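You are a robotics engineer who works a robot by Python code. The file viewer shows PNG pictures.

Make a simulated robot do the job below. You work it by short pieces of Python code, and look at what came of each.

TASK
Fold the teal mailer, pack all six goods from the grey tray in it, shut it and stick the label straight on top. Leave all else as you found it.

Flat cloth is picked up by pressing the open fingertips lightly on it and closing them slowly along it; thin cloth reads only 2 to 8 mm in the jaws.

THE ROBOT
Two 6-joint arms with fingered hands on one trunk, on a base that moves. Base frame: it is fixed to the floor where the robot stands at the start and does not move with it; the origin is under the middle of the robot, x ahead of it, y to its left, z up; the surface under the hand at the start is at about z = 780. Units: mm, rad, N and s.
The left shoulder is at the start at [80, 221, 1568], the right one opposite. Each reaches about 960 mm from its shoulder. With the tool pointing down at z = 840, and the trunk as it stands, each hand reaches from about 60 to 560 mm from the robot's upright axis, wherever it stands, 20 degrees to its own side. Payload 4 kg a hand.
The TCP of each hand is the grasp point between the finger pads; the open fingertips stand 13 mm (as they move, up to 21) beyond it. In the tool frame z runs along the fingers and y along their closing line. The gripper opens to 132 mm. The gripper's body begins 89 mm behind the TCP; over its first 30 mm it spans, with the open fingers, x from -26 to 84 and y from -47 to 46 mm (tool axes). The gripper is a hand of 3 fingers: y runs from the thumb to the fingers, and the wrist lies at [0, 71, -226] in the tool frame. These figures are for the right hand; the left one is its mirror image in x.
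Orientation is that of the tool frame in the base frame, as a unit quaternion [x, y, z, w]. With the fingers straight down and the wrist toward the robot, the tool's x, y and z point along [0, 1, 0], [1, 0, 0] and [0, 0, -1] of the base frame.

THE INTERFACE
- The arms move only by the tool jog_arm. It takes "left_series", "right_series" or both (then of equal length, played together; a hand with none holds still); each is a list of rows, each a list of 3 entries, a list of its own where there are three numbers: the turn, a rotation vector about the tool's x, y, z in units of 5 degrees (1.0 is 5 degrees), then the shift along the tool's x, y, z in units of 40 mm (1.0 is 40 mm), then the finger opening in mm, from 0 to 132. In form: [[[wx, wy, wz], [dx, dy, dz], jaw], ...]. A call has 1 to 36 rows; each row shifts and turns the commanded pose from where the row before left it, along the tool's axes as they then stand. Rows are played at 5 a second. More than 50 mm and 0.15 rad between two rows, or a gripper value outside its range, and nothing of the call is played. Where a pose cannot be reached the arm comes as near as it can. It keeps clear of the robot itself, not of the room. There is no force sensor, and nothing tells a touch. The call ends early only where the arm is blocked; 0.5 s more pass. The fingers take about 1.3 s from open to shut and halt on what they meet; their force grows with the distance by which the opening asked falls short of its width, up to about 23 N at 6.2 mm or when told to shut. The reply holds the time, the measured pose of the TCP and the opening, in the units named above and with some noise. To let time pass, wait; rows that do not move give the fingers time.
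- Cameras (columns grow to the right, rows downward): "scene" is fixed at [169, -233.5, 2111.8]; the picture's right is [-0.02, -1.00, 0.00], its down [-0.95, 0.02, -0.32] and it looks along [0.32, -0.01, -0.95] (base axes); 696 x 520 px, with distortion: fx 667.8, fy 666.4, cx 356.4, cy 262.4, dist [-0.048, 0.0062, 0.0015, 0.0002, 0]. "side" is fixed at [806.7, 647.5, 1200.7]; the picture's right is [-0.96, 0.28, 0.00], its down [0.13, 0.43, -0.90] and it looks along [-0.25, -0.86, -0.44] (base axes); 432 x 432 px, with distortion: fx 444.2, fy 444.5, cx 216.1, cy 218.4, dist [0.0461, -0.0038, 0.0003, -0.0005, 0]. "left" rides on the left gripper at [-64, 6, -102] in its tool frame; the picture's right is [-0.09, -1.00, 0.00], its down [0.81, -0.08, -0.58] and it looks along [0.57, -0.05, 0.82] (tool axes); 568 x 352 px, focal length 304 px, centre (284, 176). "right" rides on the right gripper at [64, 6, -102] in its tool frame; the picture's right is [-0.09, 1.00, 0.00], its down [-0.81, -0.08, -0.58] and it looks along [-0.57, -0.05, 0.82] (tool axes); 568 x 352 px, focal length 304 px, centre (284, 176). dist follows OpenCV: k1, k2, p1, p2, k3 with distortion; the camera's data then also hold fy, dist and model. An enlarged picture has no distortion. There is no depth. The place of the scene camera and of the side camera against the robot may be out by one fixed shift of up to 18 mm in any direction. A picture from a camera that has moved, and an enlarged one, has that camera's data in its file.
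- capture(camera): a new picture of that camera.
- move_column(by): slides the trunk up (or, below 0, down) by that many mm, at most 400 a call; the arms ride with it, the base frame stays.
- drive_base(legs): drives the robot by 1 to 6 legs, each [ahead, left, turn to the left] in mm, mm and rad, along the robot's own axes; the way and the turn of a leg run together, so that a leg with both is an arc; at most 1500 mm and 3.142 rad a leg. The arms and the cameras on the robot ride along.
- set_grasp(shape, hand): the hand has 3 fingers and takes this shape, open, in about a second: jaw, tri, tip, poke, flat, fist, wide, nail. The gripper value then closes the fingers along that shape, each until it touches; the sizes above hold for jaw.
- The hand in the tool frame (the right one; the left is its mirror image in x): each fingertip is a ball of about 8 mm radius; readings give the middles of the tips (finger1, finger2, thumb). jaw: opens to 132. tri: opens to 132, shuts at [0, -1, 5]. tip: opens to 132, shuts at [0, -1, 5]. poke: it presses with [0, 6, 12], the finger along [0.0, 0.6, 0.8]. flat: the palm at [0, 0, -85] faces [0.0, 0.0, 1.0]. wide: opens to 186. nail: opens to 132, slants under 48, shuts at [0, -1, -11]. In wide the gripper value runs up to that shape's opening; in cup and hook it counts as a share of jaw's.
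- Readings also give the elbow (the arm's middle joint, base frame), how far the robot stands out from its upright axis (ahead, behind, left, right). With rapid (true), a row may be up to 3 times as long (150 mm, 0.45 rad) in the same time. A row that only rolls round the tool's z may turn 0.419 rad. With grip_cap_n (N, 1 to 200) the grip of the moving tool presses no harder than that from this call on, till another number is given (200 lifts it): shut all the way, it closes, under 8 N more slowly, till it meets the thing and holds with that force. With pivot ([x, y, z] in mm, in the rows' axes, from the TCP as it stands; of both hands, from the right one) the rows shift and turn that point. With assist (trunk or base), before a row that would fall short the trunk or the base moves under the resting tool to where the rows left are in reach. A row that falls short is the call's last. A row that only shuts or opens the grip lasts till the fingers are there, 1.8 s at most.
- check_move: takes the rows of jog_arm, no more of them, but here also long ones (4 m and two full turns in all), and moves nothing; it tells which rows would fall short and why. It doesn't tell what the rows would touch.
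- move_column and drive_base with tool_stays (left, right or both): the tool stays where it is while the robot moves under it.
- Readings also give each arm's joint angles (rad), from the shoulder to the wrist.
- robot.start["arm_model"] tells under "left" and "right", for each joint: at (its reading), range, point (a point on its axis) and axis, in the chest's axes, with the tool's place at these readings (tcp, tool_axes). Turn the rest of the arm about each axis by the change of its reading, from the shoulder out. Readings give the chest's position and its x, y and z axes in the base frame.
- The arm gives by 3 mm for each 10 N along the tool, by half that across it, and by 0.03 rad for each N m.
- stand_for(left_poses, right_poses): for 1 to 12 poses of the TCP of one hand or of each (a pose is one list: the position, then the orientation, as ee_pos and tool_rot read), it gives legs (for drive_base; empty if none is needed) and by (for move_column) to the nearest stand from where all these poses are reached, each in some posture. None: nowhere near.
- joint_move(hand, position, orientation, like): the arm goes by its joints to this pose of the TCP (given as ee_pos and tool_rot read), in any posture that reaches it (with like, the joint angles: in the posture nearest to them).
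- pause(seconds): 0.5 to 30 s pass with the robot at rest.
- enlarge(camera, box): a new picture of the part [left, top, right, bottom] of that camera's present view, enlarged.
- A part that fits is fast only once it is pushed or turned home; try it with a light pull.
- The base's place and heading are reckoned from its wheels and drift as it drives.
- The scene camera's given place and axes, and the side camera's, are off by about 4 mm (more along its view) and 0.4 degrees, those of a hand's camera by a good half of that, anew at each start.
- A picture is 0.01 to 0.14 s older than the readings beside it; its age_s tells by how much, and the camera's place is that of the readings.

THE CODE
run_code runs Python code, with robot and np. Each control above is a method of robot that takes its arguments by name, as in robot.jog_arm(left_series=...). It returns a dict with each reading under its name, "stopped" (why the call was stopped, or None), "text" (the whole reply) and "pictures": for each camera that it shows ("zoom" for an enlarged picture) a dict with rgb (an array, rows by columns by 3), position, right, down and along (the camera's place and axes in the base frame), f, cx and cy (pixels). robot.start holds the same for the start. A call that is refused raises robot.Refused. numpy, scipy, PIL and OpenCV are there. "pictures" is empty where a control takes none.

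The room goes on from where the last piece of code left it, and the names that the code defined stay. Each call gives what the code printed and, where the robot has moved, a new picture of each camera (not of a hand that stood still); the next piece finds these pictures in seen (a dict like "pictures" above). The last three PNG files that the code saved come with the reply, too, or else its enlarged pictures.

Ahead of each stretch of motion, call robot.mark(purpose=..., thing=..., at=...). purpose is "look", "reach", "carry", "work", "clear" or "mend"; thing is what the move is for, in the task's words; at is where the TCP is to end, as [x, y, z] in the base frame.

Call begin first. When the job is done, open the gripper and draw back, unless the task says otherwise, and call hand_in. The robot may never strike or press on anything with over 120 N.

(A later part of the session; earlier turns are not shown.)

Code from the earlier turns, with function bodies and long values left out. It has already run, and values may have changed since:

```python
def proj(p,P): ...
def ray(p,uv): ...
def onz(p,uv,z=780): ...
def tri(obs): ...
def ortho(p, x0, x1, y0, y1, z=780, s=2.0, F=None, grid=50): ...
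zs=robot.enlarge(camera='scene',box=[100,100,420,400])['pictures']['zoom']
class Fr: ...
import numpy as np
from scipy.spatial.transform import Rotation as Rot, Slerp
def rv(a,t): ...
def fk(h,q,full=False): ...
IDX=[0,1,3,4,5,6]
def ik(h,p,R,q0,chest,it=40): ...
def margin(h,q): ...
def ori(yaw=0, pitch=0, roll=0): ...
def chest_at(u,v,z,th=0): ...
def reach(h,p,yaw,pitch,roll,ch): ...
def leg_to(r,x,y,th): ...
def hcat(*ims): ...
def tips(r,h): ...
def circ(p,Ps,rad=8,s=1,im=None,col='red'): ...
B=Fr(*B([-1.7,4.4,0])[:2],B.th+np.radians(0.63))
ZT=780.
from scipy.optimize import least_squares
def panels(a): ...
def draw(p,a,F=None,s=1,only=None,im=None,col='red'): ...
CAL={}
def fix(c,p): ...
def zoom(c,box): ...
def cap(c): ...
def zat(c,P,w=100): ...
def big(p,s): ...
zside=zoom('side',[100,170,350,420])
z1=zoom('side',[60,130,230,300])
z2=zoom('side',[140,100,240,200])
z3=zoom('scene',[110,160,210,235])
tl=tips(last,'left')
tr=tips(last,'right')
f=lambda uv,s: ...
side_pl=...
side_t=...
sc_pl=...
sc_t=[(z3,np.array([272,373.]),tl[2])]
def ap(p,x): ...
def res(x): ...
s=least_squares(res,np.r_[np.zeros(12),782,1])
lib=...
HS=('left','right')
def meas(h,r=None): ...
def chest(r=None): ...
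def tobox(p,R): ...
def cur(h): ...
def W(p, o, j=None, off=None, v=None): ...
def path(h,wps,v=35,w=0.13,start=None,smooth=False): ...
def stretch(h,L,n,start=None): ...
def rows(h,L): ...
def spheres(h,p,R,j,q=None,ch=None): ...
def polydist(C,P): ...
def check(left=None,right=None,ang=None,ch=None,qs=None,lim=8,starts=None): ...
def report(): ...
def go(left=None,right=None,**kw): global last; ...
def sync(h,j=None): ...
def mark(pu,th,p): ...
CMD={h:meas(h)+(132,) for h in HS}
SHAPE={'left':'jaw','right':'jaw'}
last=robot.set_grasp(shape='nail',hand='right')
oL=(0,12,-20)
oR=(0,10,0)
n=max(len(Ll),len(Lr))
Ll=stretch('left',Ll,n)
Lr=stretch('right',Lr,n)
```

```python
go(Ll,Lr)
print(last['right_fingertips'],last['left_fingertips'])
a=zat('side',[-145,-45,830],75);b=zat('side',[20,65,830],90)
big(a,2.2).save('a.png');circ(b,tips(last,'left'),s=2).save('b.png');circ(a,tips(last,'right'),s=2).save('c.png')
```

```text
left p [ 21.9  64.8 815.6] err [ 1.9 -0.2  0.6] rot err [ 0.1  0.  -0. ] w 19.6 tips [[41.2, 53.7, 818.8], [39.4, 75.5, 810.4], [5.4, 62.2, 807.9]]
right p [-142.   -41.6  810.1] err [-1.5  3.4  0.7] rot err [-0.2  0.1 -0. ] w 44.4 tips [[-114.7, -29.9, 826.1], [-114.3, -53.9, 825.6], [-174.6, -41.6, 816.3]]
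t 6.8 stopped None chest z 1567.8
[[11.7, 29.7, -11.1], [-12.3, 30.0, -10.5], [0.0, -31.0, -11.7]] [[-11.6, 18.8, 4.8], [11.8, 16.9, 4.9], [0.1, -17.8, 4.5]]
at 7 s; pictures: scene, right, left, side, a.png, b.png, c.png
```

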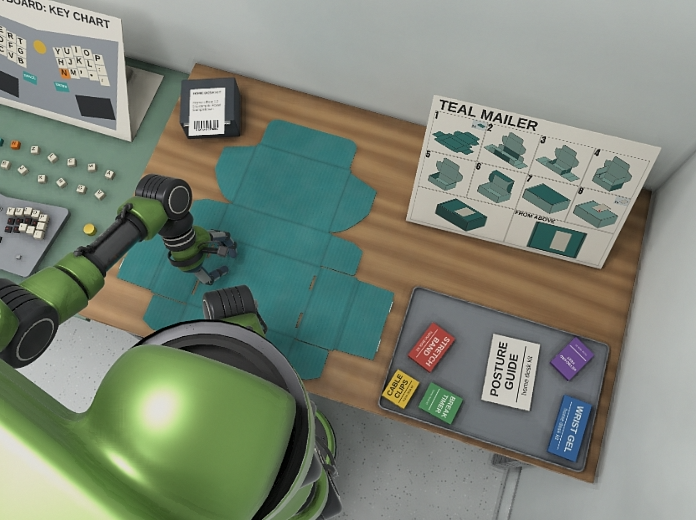

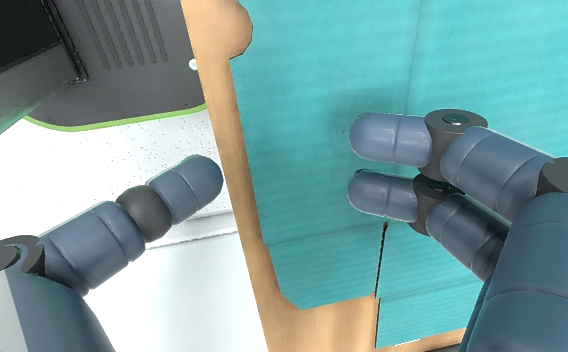

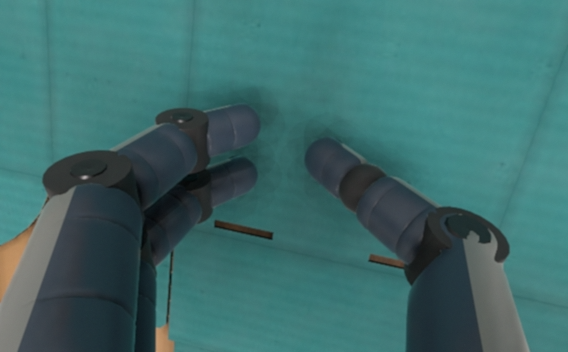

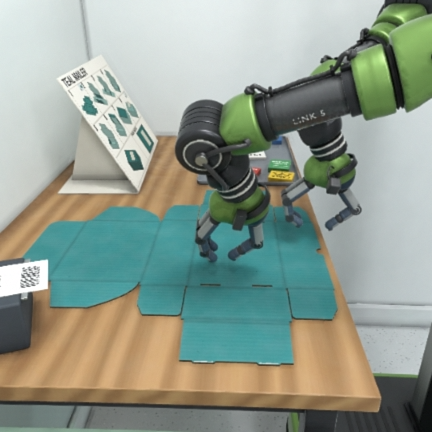

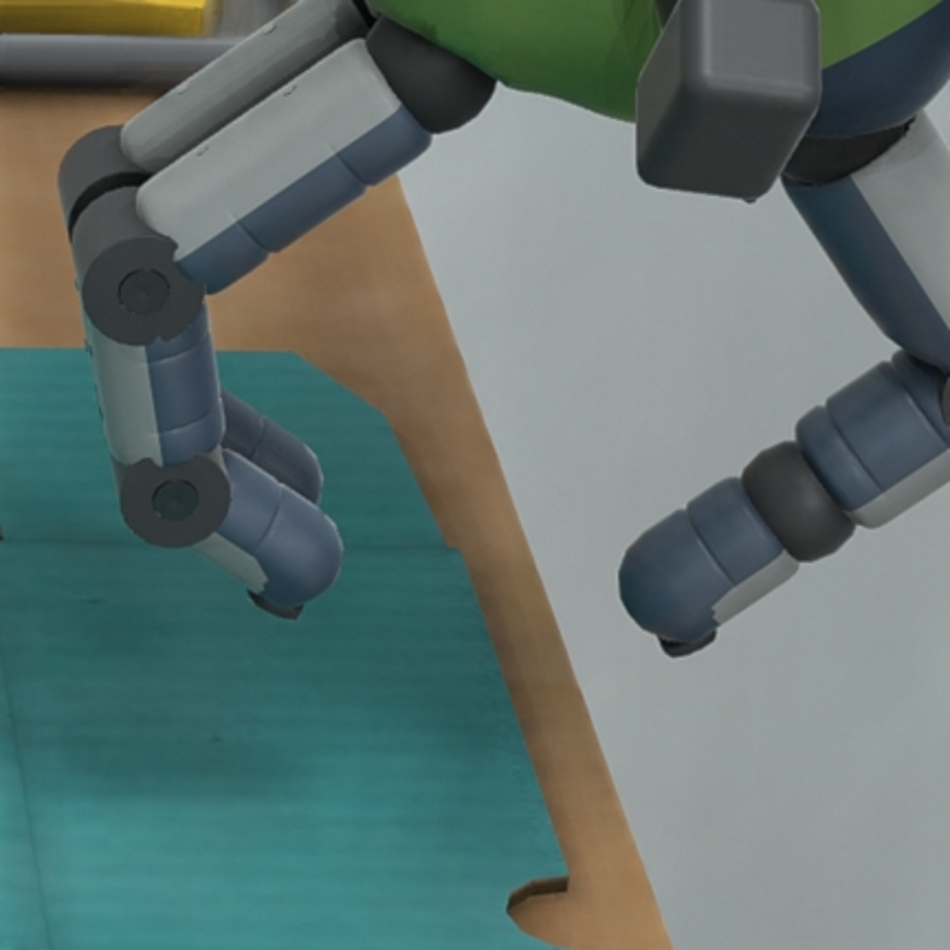

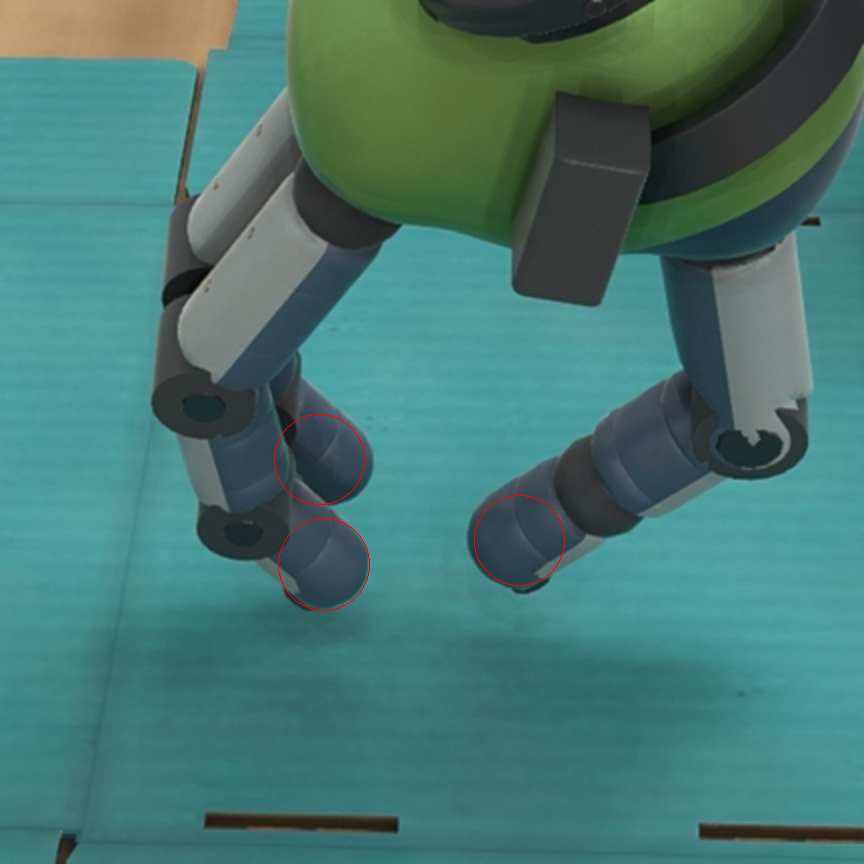

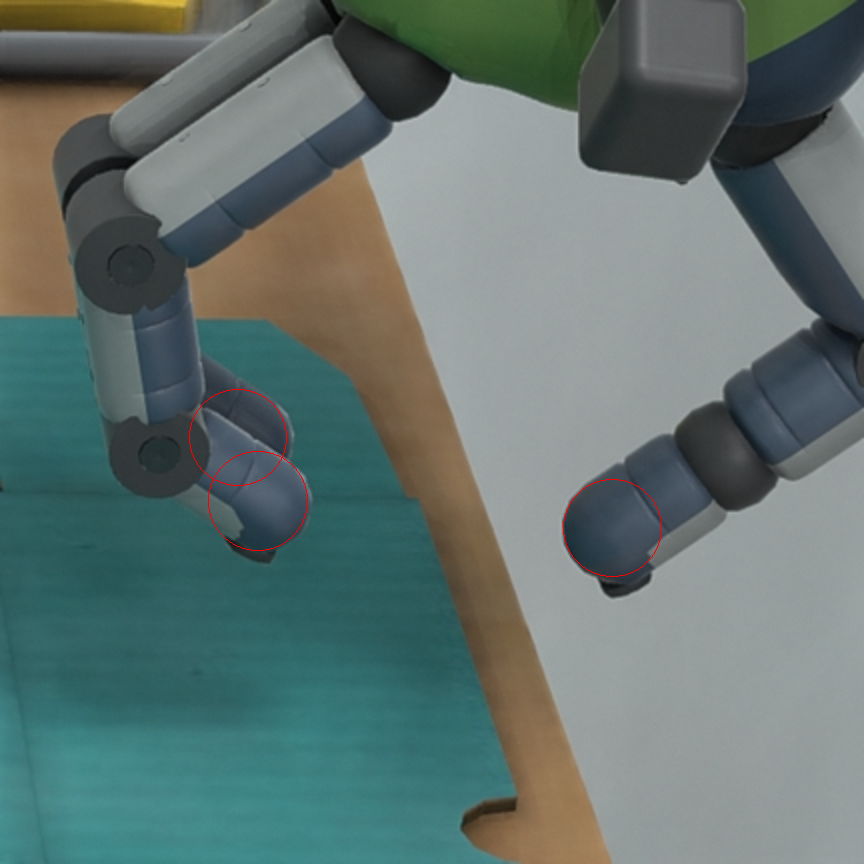

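```python
lib=r'''
def two(a,b,l1,l2,sg):
    d=np.linalg.norm(b-a);e=(b-a)/d;x=min((l1*l1-l2*l2+d*d)/(2*d),l1);y=np.sqrt(max(l1*l1-x*x,0));n=np.array([-e[1],e[0]])
    if n[0]*sg<0:n=-n
    return a+e*x+n*y
def tipz(h,j): return -11 if SHAPE[h]=='nail' and j<=48 else (5 if SHAPE[h]!='nail' else np.interp(j,[48,80],[-11,5]))
def spheres(h,p,R,j,q=None,ch=None):
    m=1 if h=='right' else -1;S=[];nm=[]
    def add(n,c,r): S.append(np.r_[p+R@np.array(c,float),r]);nm.append(n)
    tz=tipz(h,j);ph=np.radians(60 if tz<-5 else np.interp(j,[0,132],[50,-10]))
    tip=np.array([j/2+8,tz]);dip=tip+20*np.array([np.sin(ph),-np.cos(ph)]);mcp=np.array([21,-95.]);pip=two(dip,mcp,33,55,1)
    for n,x in(('f1',12),('f2',-12)):
        add(n+'tip',[x,*tip],8);add(n+'d',[x,*(tip+dip)/2],8);add(n+'d',[x,*dip],9);add(n+'m',[x,*(dip+pip)/2],9);add(n+'m',[x,*pip],11)
        for s in(.25,.5,.75,1):add(n+'p',[x,*(pip+(mcp-pip)*s)],10)
    tip=np.array([-j/2-9,tz-.5]);b=np.array([-36,-88.]);k=two(tip,b,57,47,-1)
    add('thtip',[0,*tip],8.5)
    for s in(.2,.4,.6,.8,1):add('thd',[0,*(tip+(k-tip)*s)],9+2*s)
    for s in(.33,.66,1):add('thp',[0,*(k+(b-k)*s)],11)
    for y in(-17,17):add('palm',[0,y,-120],32)
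    add('cam',[m*70,6,-109],19);add('stalk',[m*48,6,-118],10);add('blk',[-m*40,0,-108],11);add('blk',[-m*40,0,-128],11)
    add('neck',[0,12,-156],36);add('neck',[0,38,-187],38);add('wrist',[0,71,-226],56)
    if q is not None:
        pts=fk(h,q,True)[2];e=B.inv(ch[0]+ch[1]@pts[3]);e2=B.inv(ch[0]+ch[1]@pts[4]);w=p+R@np.array([0,71,-226.])
        for s in(.25,.5,.75,1):S.append(np.r_[w+(e2-w)*s,46]);nm.append('fore')
        S.append(np.r_[e,62]);nm.append('elbow')
    return np.array(S),nm
def drawhand(p,h,s=1,im=None):
    im=im or big(p,s);S,nm=spheres(h,*tobox(*meas(h)),last[h+'_width'])
    for x in S: circ(p,[B(x[:3])],x[3],s,im,'yellow')
    return im
'''
open('lib4.py','w').write(lib); exec(lib)
r=robot.capture(camera='right');print([k for k in r]); 
draw(r['pictures']['right'],{},s=2).save('a.png')
z=zat('side',[-60,0,900],220);im=drawhand(z,'left',2.2);drawhand(z,'right',2.2,im).save('b.png')
ortho(r['pictures']['right'],-200,-60,-200,20,z=782,s=4,F=B,grid=10).save('c.png')
```

```text
['stopped', 'text', 'taken', 'pictures']
at 7 s; pictures: a.png, b.png, c.png
```

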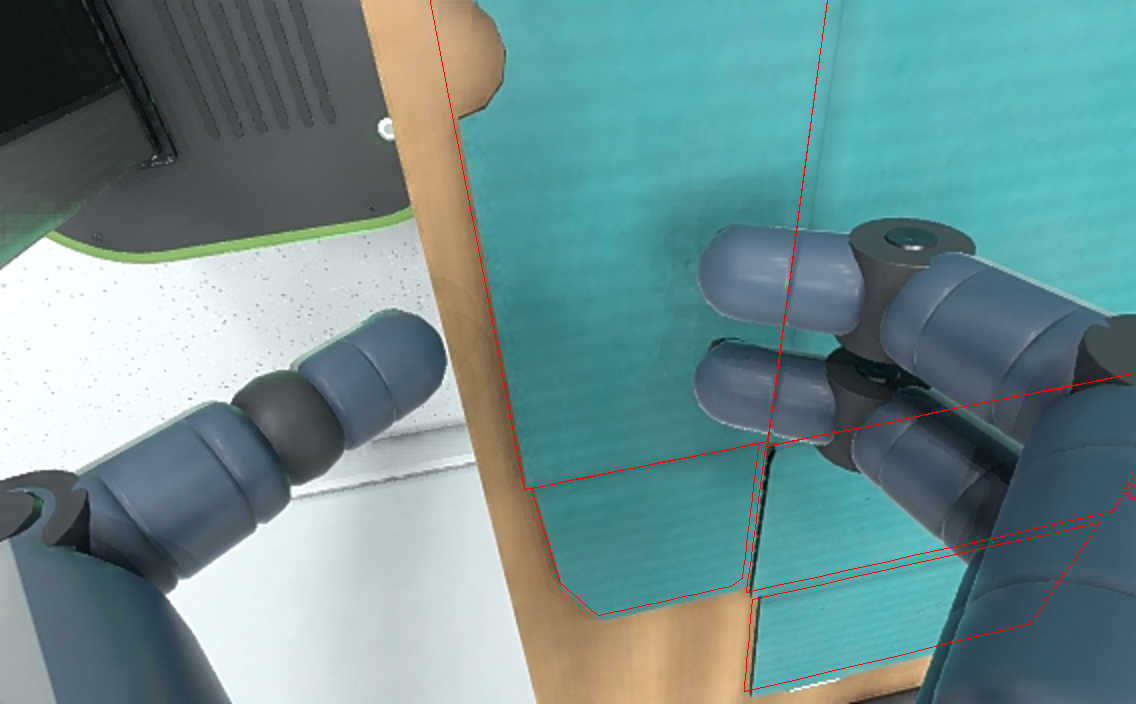

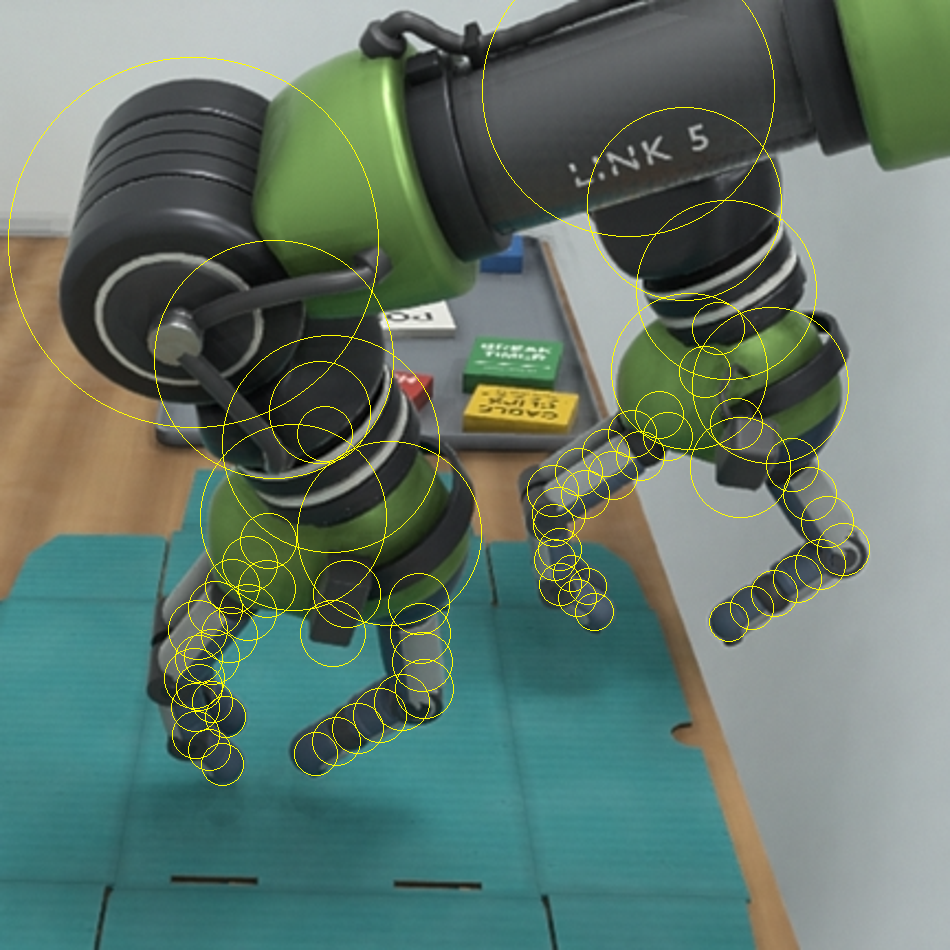

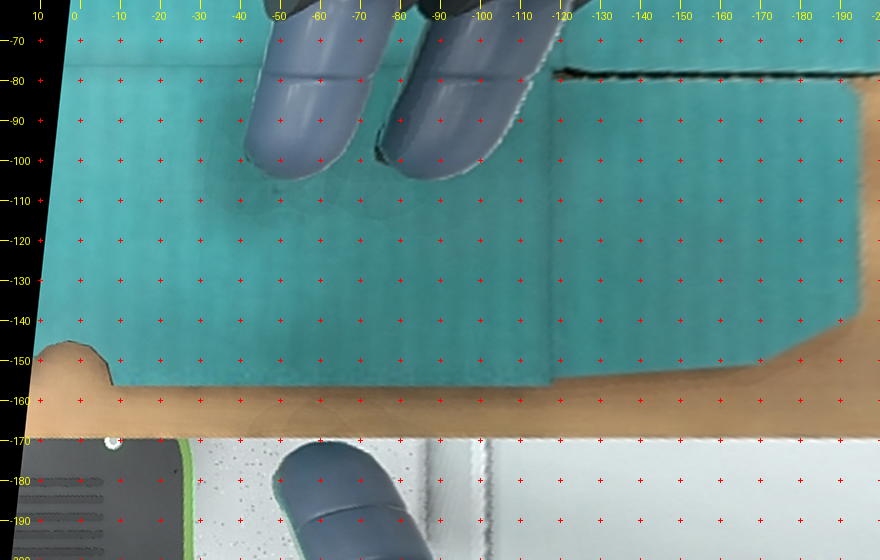

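```python
for h in HS: sync(h)
TH=np.array([0,-31,-11.7])
pl,Rl,_=cur('left')
mark('reach','front wall of the teal mailer',[-133,-42,786])
Ll=path('left',[(pl+[0,0,-15],Rl,20,15),(pl+[0,0,-21.5],Rl,20,4)])
Lr=path('right',[W([-164,-42,800],oR,44,TH,v=15),W([-164,-42,791.5],oR,44,TH,v=4)])
go(Ll,Lr)
print(last['right_fingertips'],last['left_fingertips'])
a=zat('side',[-160,-42,790],50);b=zat('side',[20,65,800],70)
hcat(big(a,1.8),big(b,1.5)).save('a.png')
big(zat('right',[-160,-42,785],160),1.6).save('b.png')
```

```text
left p [ 22.3  63.8 801.1] err [ 0.4 -1.   7. ] rot err [-0.3  0.5 -0.1] w 20.5 tips [[41.7, 52.6, 804.2], [39.8, 74.4, 795.7], [5.8, 61.2, 793.6]]
right p [-131.4  -43.9  784.4] err [ 0.1 -1.9 -1. ] rot err [-0.2  0.1 -0. ] w 44.5 tips [[-104.0, -32.2, 800.4], [-103.6, -56.2, 799.9], [-163.9, -43.9, 790.6]]
t 9.2 stopped None chest z 1568.3
[[11.7, 29.7, -11.1], [-12.3, 30.0, -10.5], [0.0, -31.0, -11.7]] [[-11.6, 18.8, 4.8], [11.8, 16.9, 4.9], [0.1, -17.8, 4.5]]
at 9 s; pictures: scene, right, left, side, a.png, b.png
```

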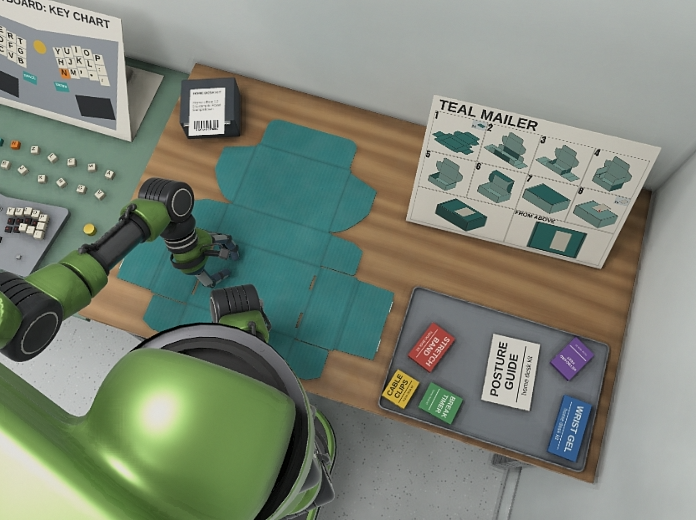

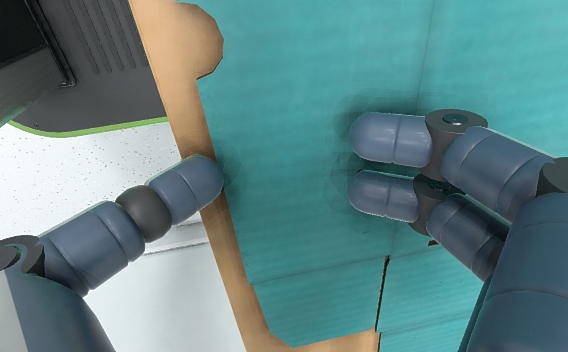

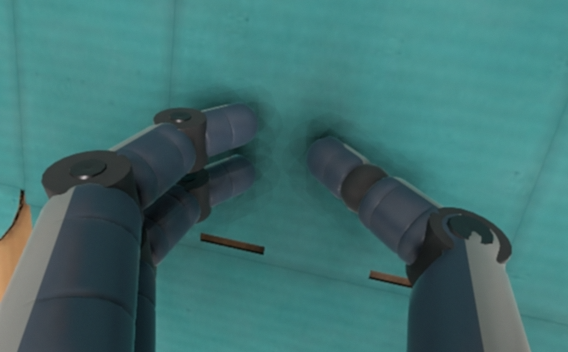

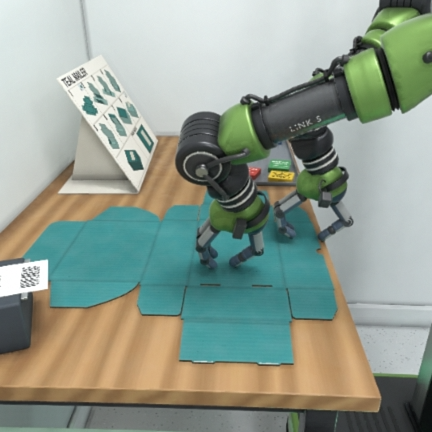

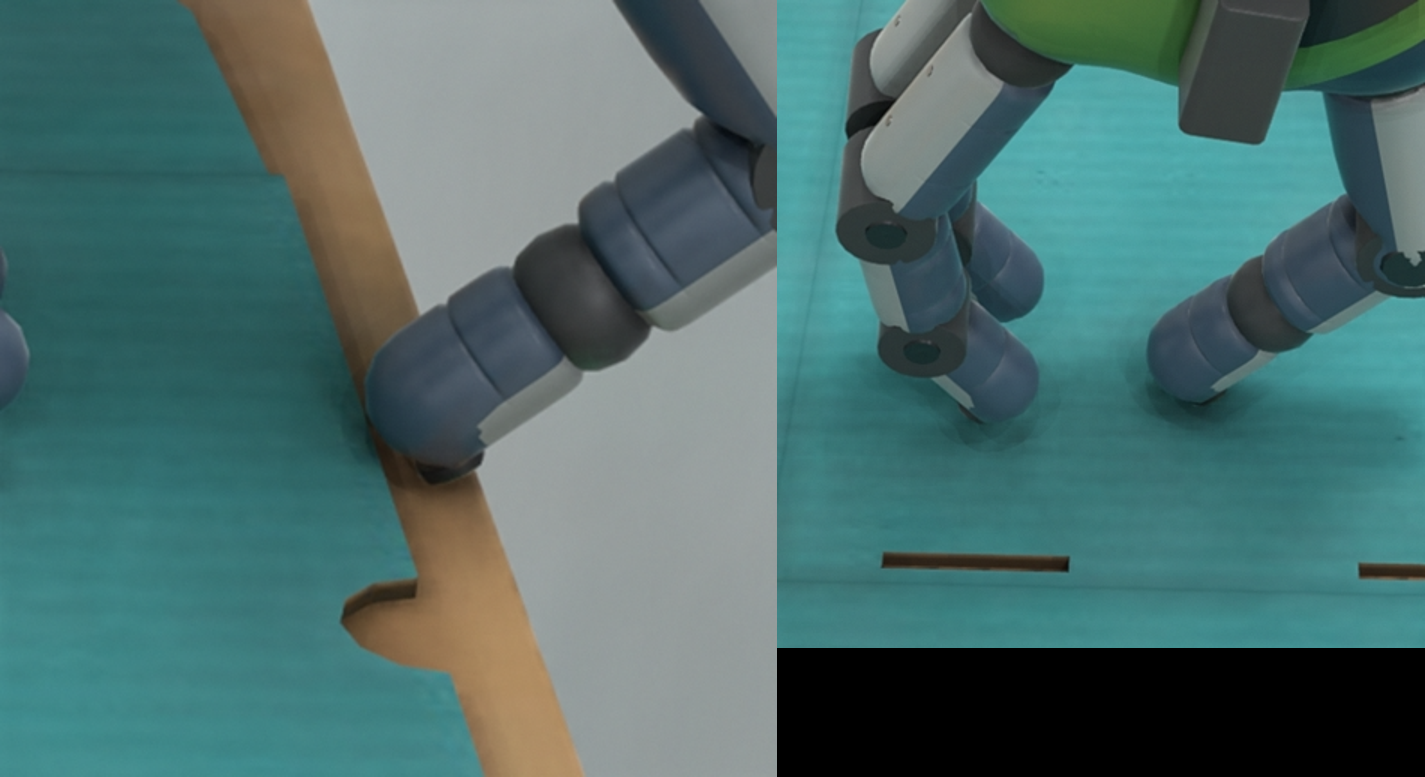

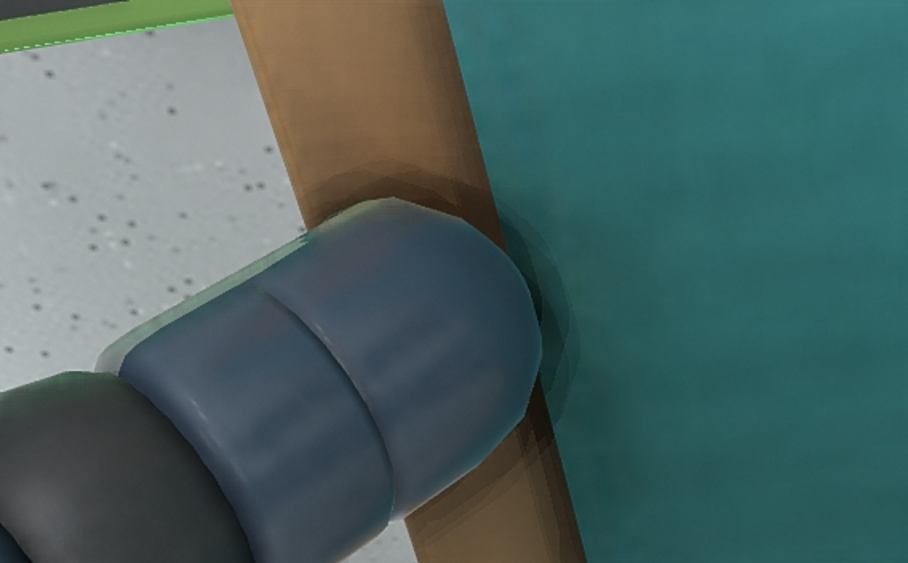

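```python
mark('work','front wall of the teal mailer',[-122,-42,783])
Lr=path('right',[W([-163,-42,789],oR,44,TH,v=3)])
go(right=Lr)
a=zat('side',[-160,-42,790],50)
Lr=path('right',[W([-154,-42,789],oR,44,TH,v=2.5)])
go(right=Lr)
b=zat('side',[-160,-42,790],50)
hcat(big(a,1.6),big(b,1.6)).save('a.png')
big(zat('right',[-160,-42,785],160),1.6).save('b.png')
```

```text
left p [ 21.5  63.6 801.6] err [-0.3 -1.3  7.5] rot err [-0.3  0.5 -0.1] w 18.7 tips [[40.9, 52.4, 804.7], [39.1, 74.2, 796.2], [5.0, 60.9, 794.1]]
right p [-129.5  -45.8  784.5] err [ 1.  -3.8  1.6] rot err [-0.1  0.2 -0. ] w 44.4 tips [[-102.1, -34.1, 800.5], [-101.7, -58.1, 800.0], [-162.0, -45.8, 790.8]]
t 10.1 stopped None chest z 1568.3
left p [ 21.8  63.4 801.5] err [-0.1 -1.4  7.4] rot err [-0.4  0.2 -0.2] w 19.7 tips [[41.2, 52.2, 804.7], [39.4, 74.0, 796.1], [4.3, 61.3, 794.4]]
right p [-123.8  -44.8  785. ] err [-2.4 -2.8  2.1] rot err [-0.   0.4  0.2] w 45.8 tips [[-96.4, -33.0, 800.9], [-96.0, -57.0, 800.4], [-158.7, -44.8, 791.5]]
t 11.5 stopped None chest z 1567.8
at 12 s; pictures: scene, right, side, a.png, b.png
```

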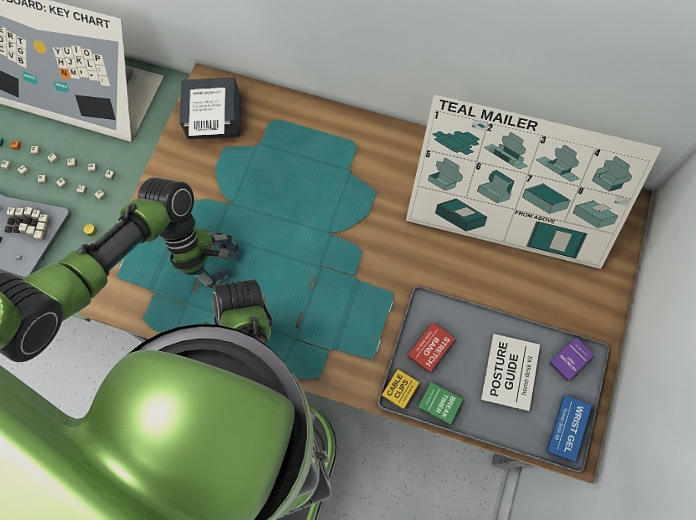

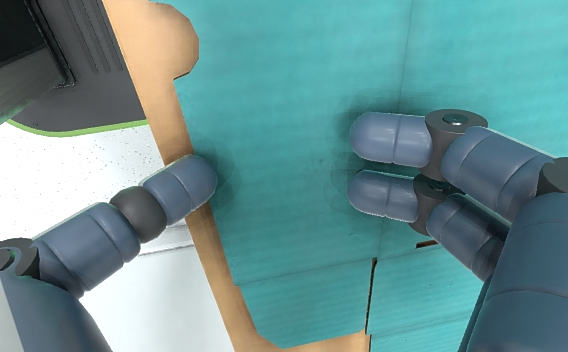

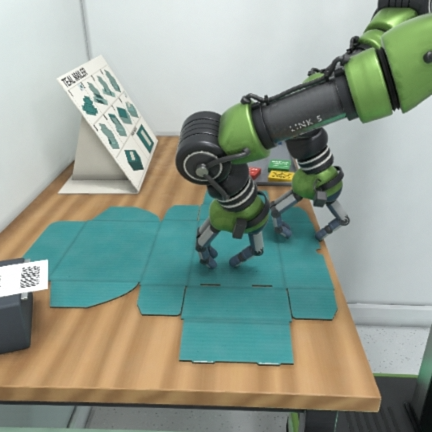

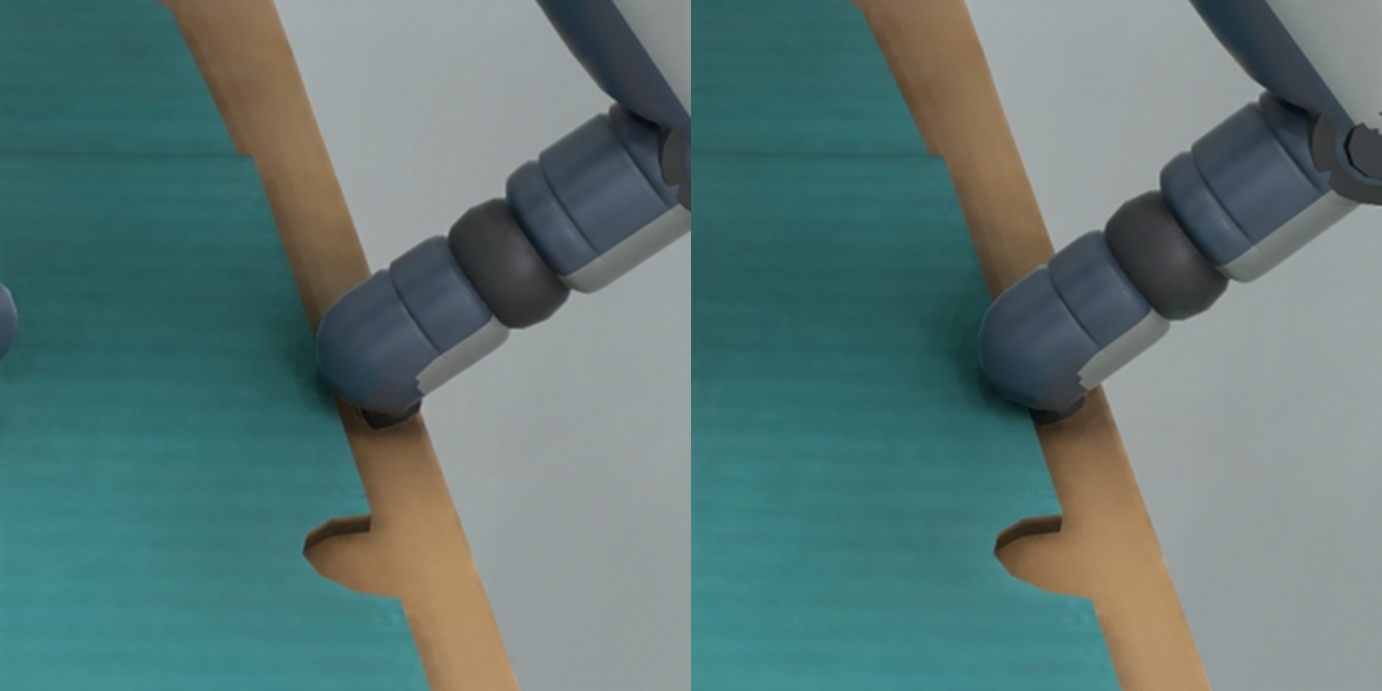

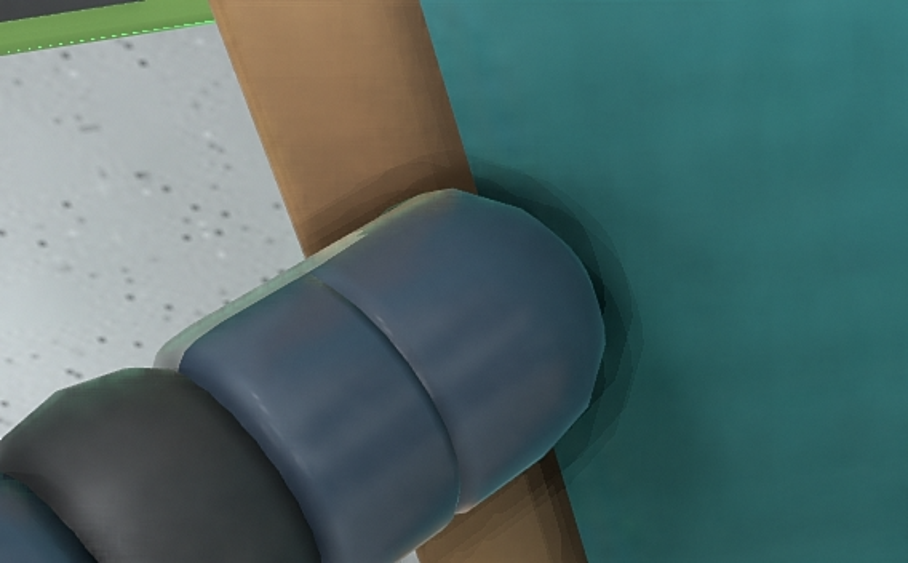

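```python
def arcF(a,r,du=0,dz=0): return [-78.5-r*np.cos(np.radians(a))+du,-42,781+r*np.sin(np.radians(a))+dz]
mark('work','front wall of the teal mailer',arcF(18,76.5,30,3))
Lr=path('right',[W(arcF(a,76.5,0,9),oR,44,TH) for a in(2,5,9,13,18)])
go(right=Lr)
b=zat('side',[-140,-42,800],70)
big(b,2).save('a.png')
```

```text
left p [ 22.4  64.5 802.1] err [ 0.5 -0.3  8. ] rot err [-0.4  0.2 -0.2] w 20.6 tips [[41.8, 53.3, 805.3], [40.0, 75.1, 796.7], [4.9, 62.3, 795.0]]
right p [-117.9  -44.5  807.3] err [ 0.8 -2.5 -0.2] rot err [-0.  -0.2  0.2] w 43.4 tips [[-90.7, -32.7, 823.5], [-90.2, -56.7, 822.9], [-149.7, -44.3, 813.8]]
t 13.2 stopped None chest z 1568.1
at 13 s; pictures: scene, right, side, a.png
```

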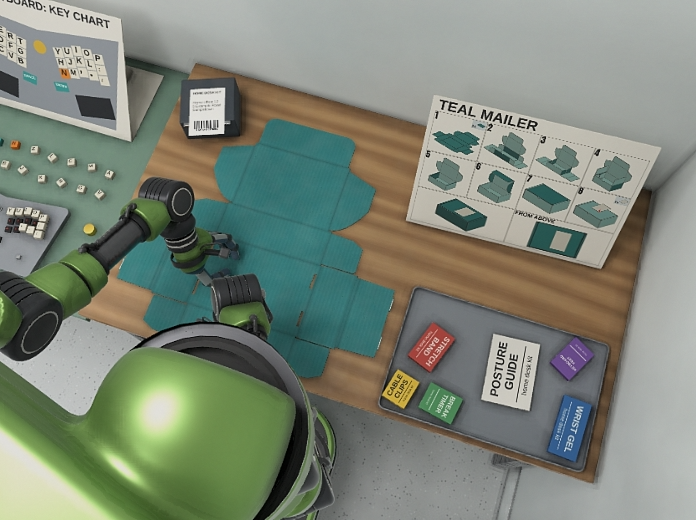

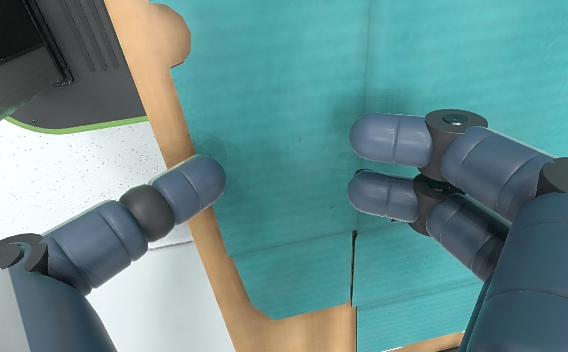

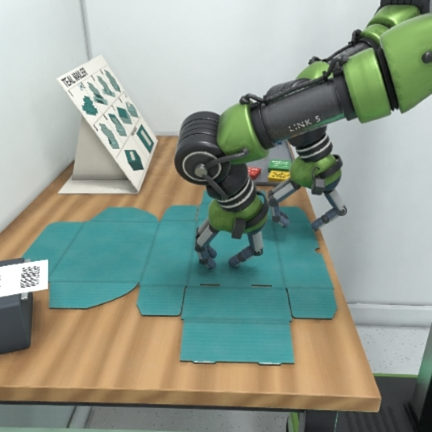

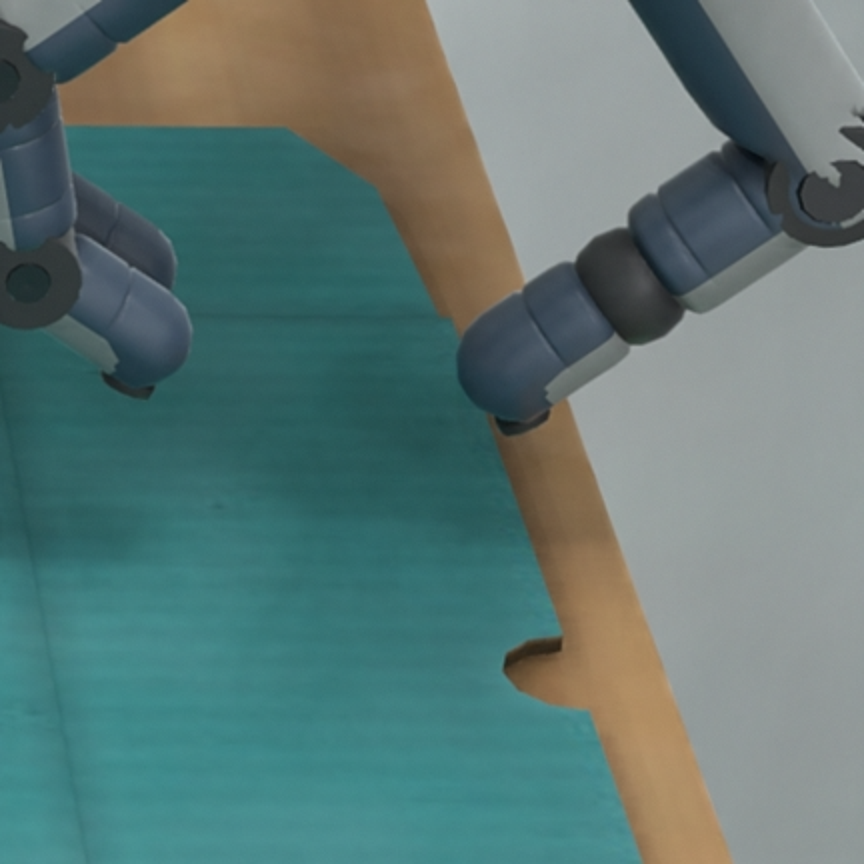

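```python
zc=zoom('scene',[100,100,420,400]);draw(zc,{},s=1.5).save('a.png')
z=zoom('side',[100,170,350,420]);draw(z,{},s=2.4).save('b.png')
z=zat('side',[-150,-44,806],24);big(z,2).save('c.png');print(z['f'],z['rgb'].shape)
```

```text
7096.1 (432, 432, 3)
at 13 s; pictures: a.png, b.png, c.png
```

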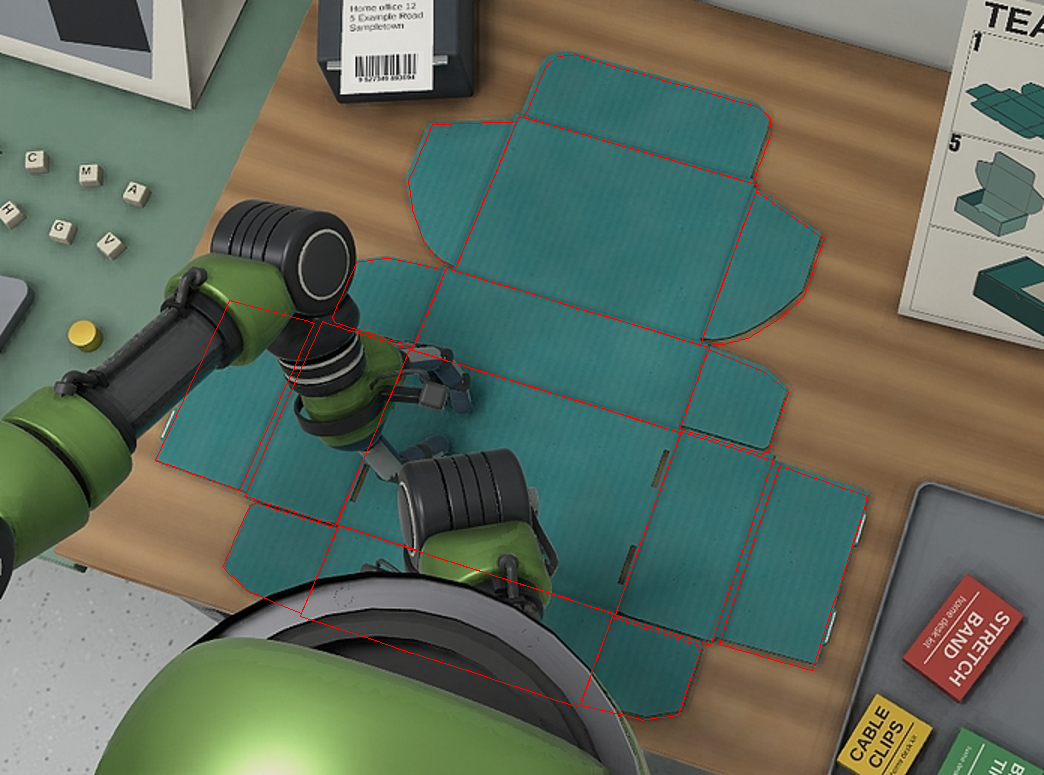

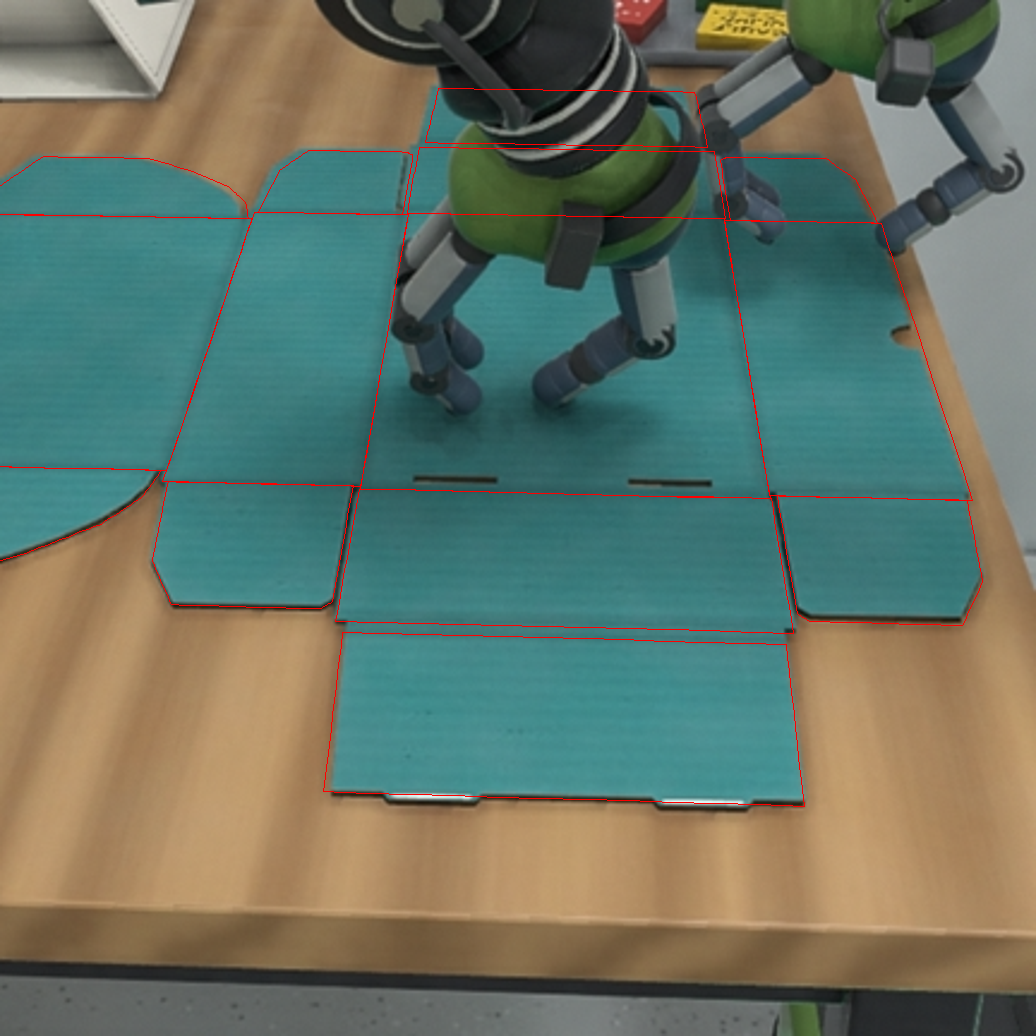

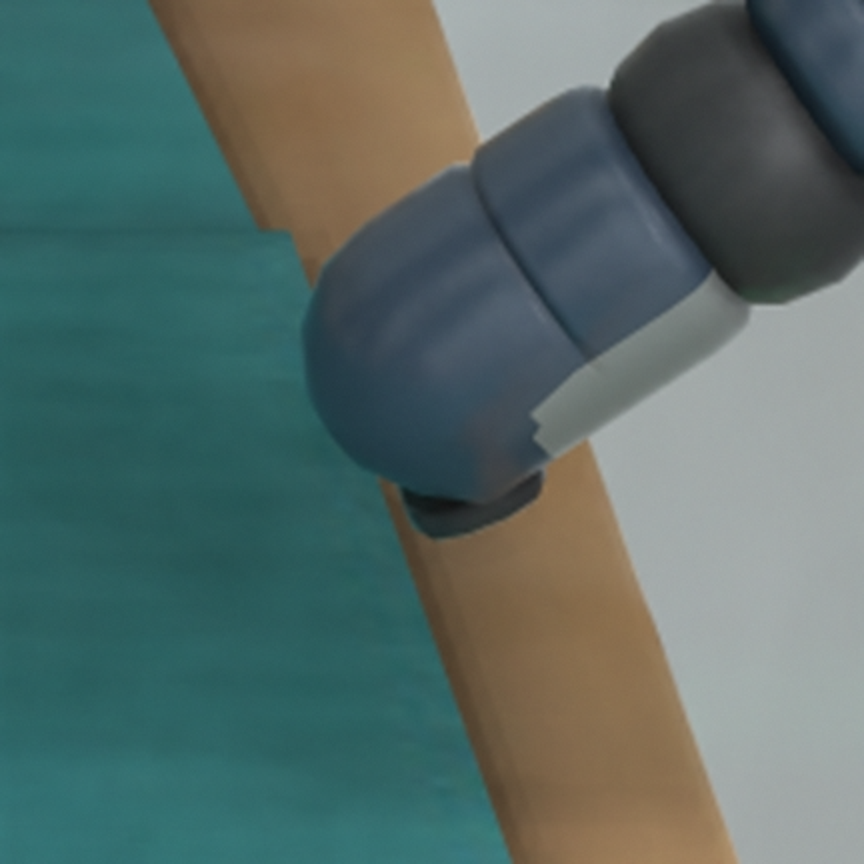

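```python
pl,Rl,_=cur('left')
oR=(0,35,0)
Ll=path('left',[(pl+[-5,0,2.5],Rl,20,6),(pl+[-40,0,2.5],Rl,20,8)])
Lr=path('right',[W([-214,-42,812],oR,44,TH,v=11)])
check(Ll,Lr,{})
print(robot.check_move(left_series=rows('left',Ll+Ll[-1:]*(len(Lr)-len(Ll))),right_series=rows('right',Lr+Lr[-1:]*(len(Ll)-len(Lr))))['text'])
mark('work','teal mailer',pl+[-40,0,2.5])
go(Ll,Lr)
zc=zoom('scene',[100,100,420,400]);draw(zc,{},F=Fr(*B([-38.5,0,0])[:2],B.th+0.008),s=1.5).save('a.png')
```

```text
rows 6 margins {'left': (np.float64(0.42), 'j6', 2), 'right': (np.float64(0.43), 'j6', 0)} max dq {'left': np.float64(0.02), 'right': np.float64(0.15)}
   left/f1tip/table (3.4, 0); left/thtip/table (0.2, 0); left/thd/table (6.9, 0); hands ((89.3), 'cam', 'f1m', 0)
every row is in reach
left fingertips at the last pose, as now bent (base frame): [[593.0, 33.0, 801.0], [600.0, 55.0, 792.0], [562.0, 53.0, 790.0]]
right fingertips at the last pose, as now bent (base frame): [[412.0, 3.0, 845.0], [404.0, -20.0, 845.0], [361.0, 7.0, 811.0]]
left p [-14.9  62.9 802.3] err [ 3.3 -2.   5.7] rot err [-0.  -0.1 -0.2] w 20.5 tips [[4.4, 51.6, 805.6], [2.7, 73.4, 797.1], [-34.5, 60.3, 794.6]]
right p [-181.3  -44.1  817.9] err [ 0.6 -2.1 -2.3] rot err [ 0.3 -0.2 -0.1] w 44.1 tips [[-163.4, -32.6, 844.2], [-162.8, -56.6, 843.7], [-213.7, -44.4, 809.9]]
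t 15.5 stopped None chest z 1568.0
at 16 s; pictures: scene, right, left, side, a.png
```

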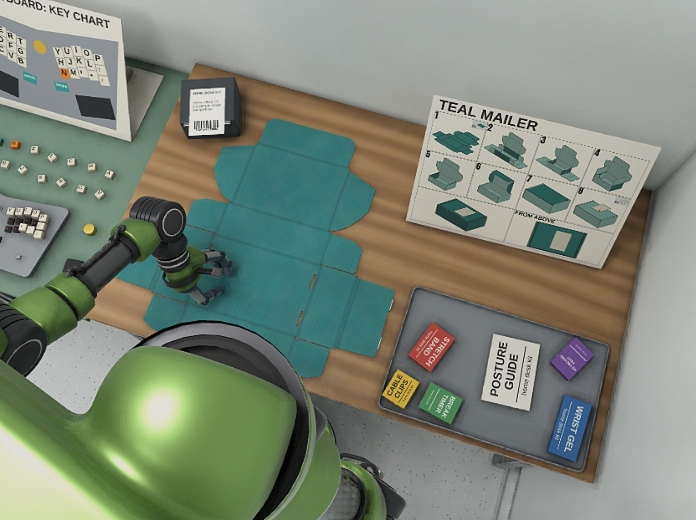

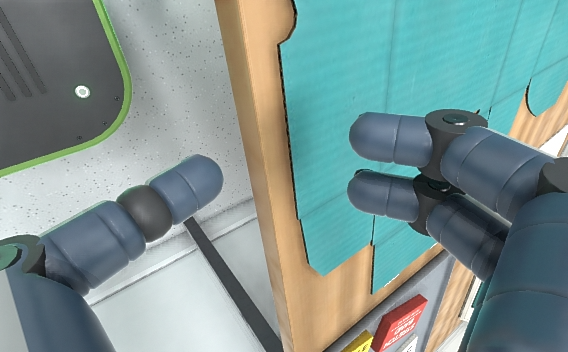

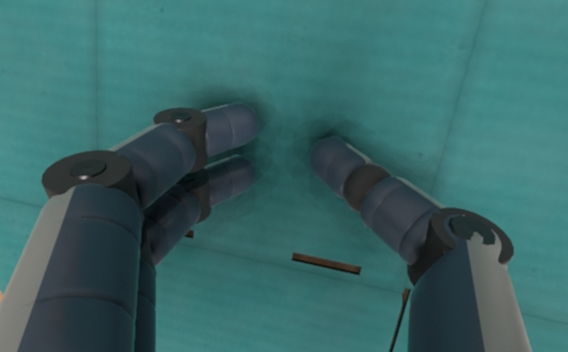

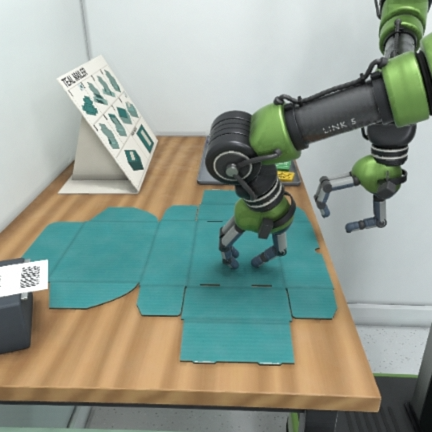

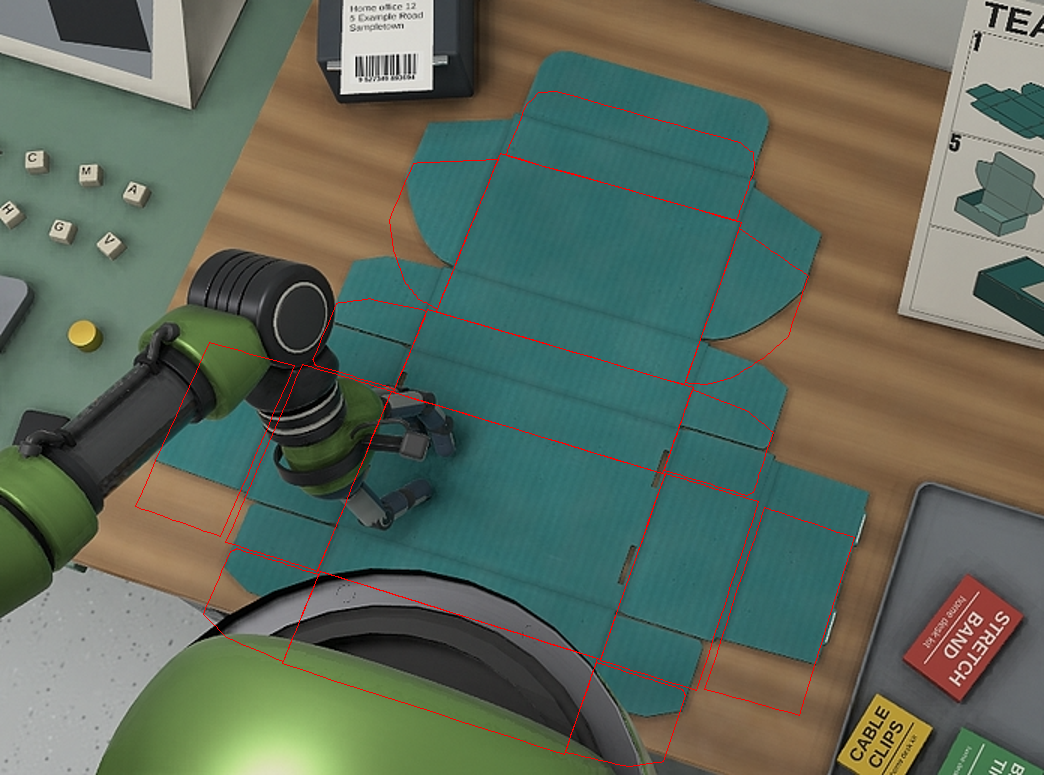

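```python
pl,Rl,_=cur('left')
oL=(85,0,0)
Ll=path('left',[(pl+[3,0,16],Rl,24,12),W([25,35,818],(45,2,-8),80),W([42,22,808],oL,126),W([42,22,799],oL,126,v=9),W([42,22,792],oL,126,v=4)],w=0.145)
check(Ll,None,{})
print(robot.check_move(left_series=rows('left',Ll))['text'])
mark('mend','teal mailer',[42,22,792])
go(Ll)
```

```text
rows 16 margins {'left': (np.float64(0.37), 'j6', 1), 'right': (np.float64(0.59), 'j1', 0)} max dq {'left': np.float64(0.14), 'right': np.float64(0.01)}
   hands ((97.4), 'thd', 'f1d', 4); left/f1tip/table (-1.0, 15); left/f2tip/table (-1.0, 15); left/thtip/table (-1.0, 15)
every row is in reach
left fingertips at the last pose, as now bent (base frame): [[641.0, 2.0, 788.0], [619.0, 12.0, 788.0], [615.0, -28.0, 789.0]]
left p [ 40.7  22.2 795. ] err [-1.3  0.2  3. ] rot err [-0.1 -0.   0.1] w 124.9 tips [[58.1, 93.0, 789.8], [34.6, 93.6, 789.9], [34.0, -50.2, 790.5]]
right p [-181.5  -44.5  817.6] err [ 0.4 -2.5 -2.6] rot err [ 0.3 -0.2 -0.1] w 44.1 tips [[-163.7, -33.0, 843.9], [-163.1, -57.0, 843.4], [-214.0, -44.8, 809.6]]
t 19.3 stopped None chest z 1568.0
at 19 s; pictures: scene, left, side
```

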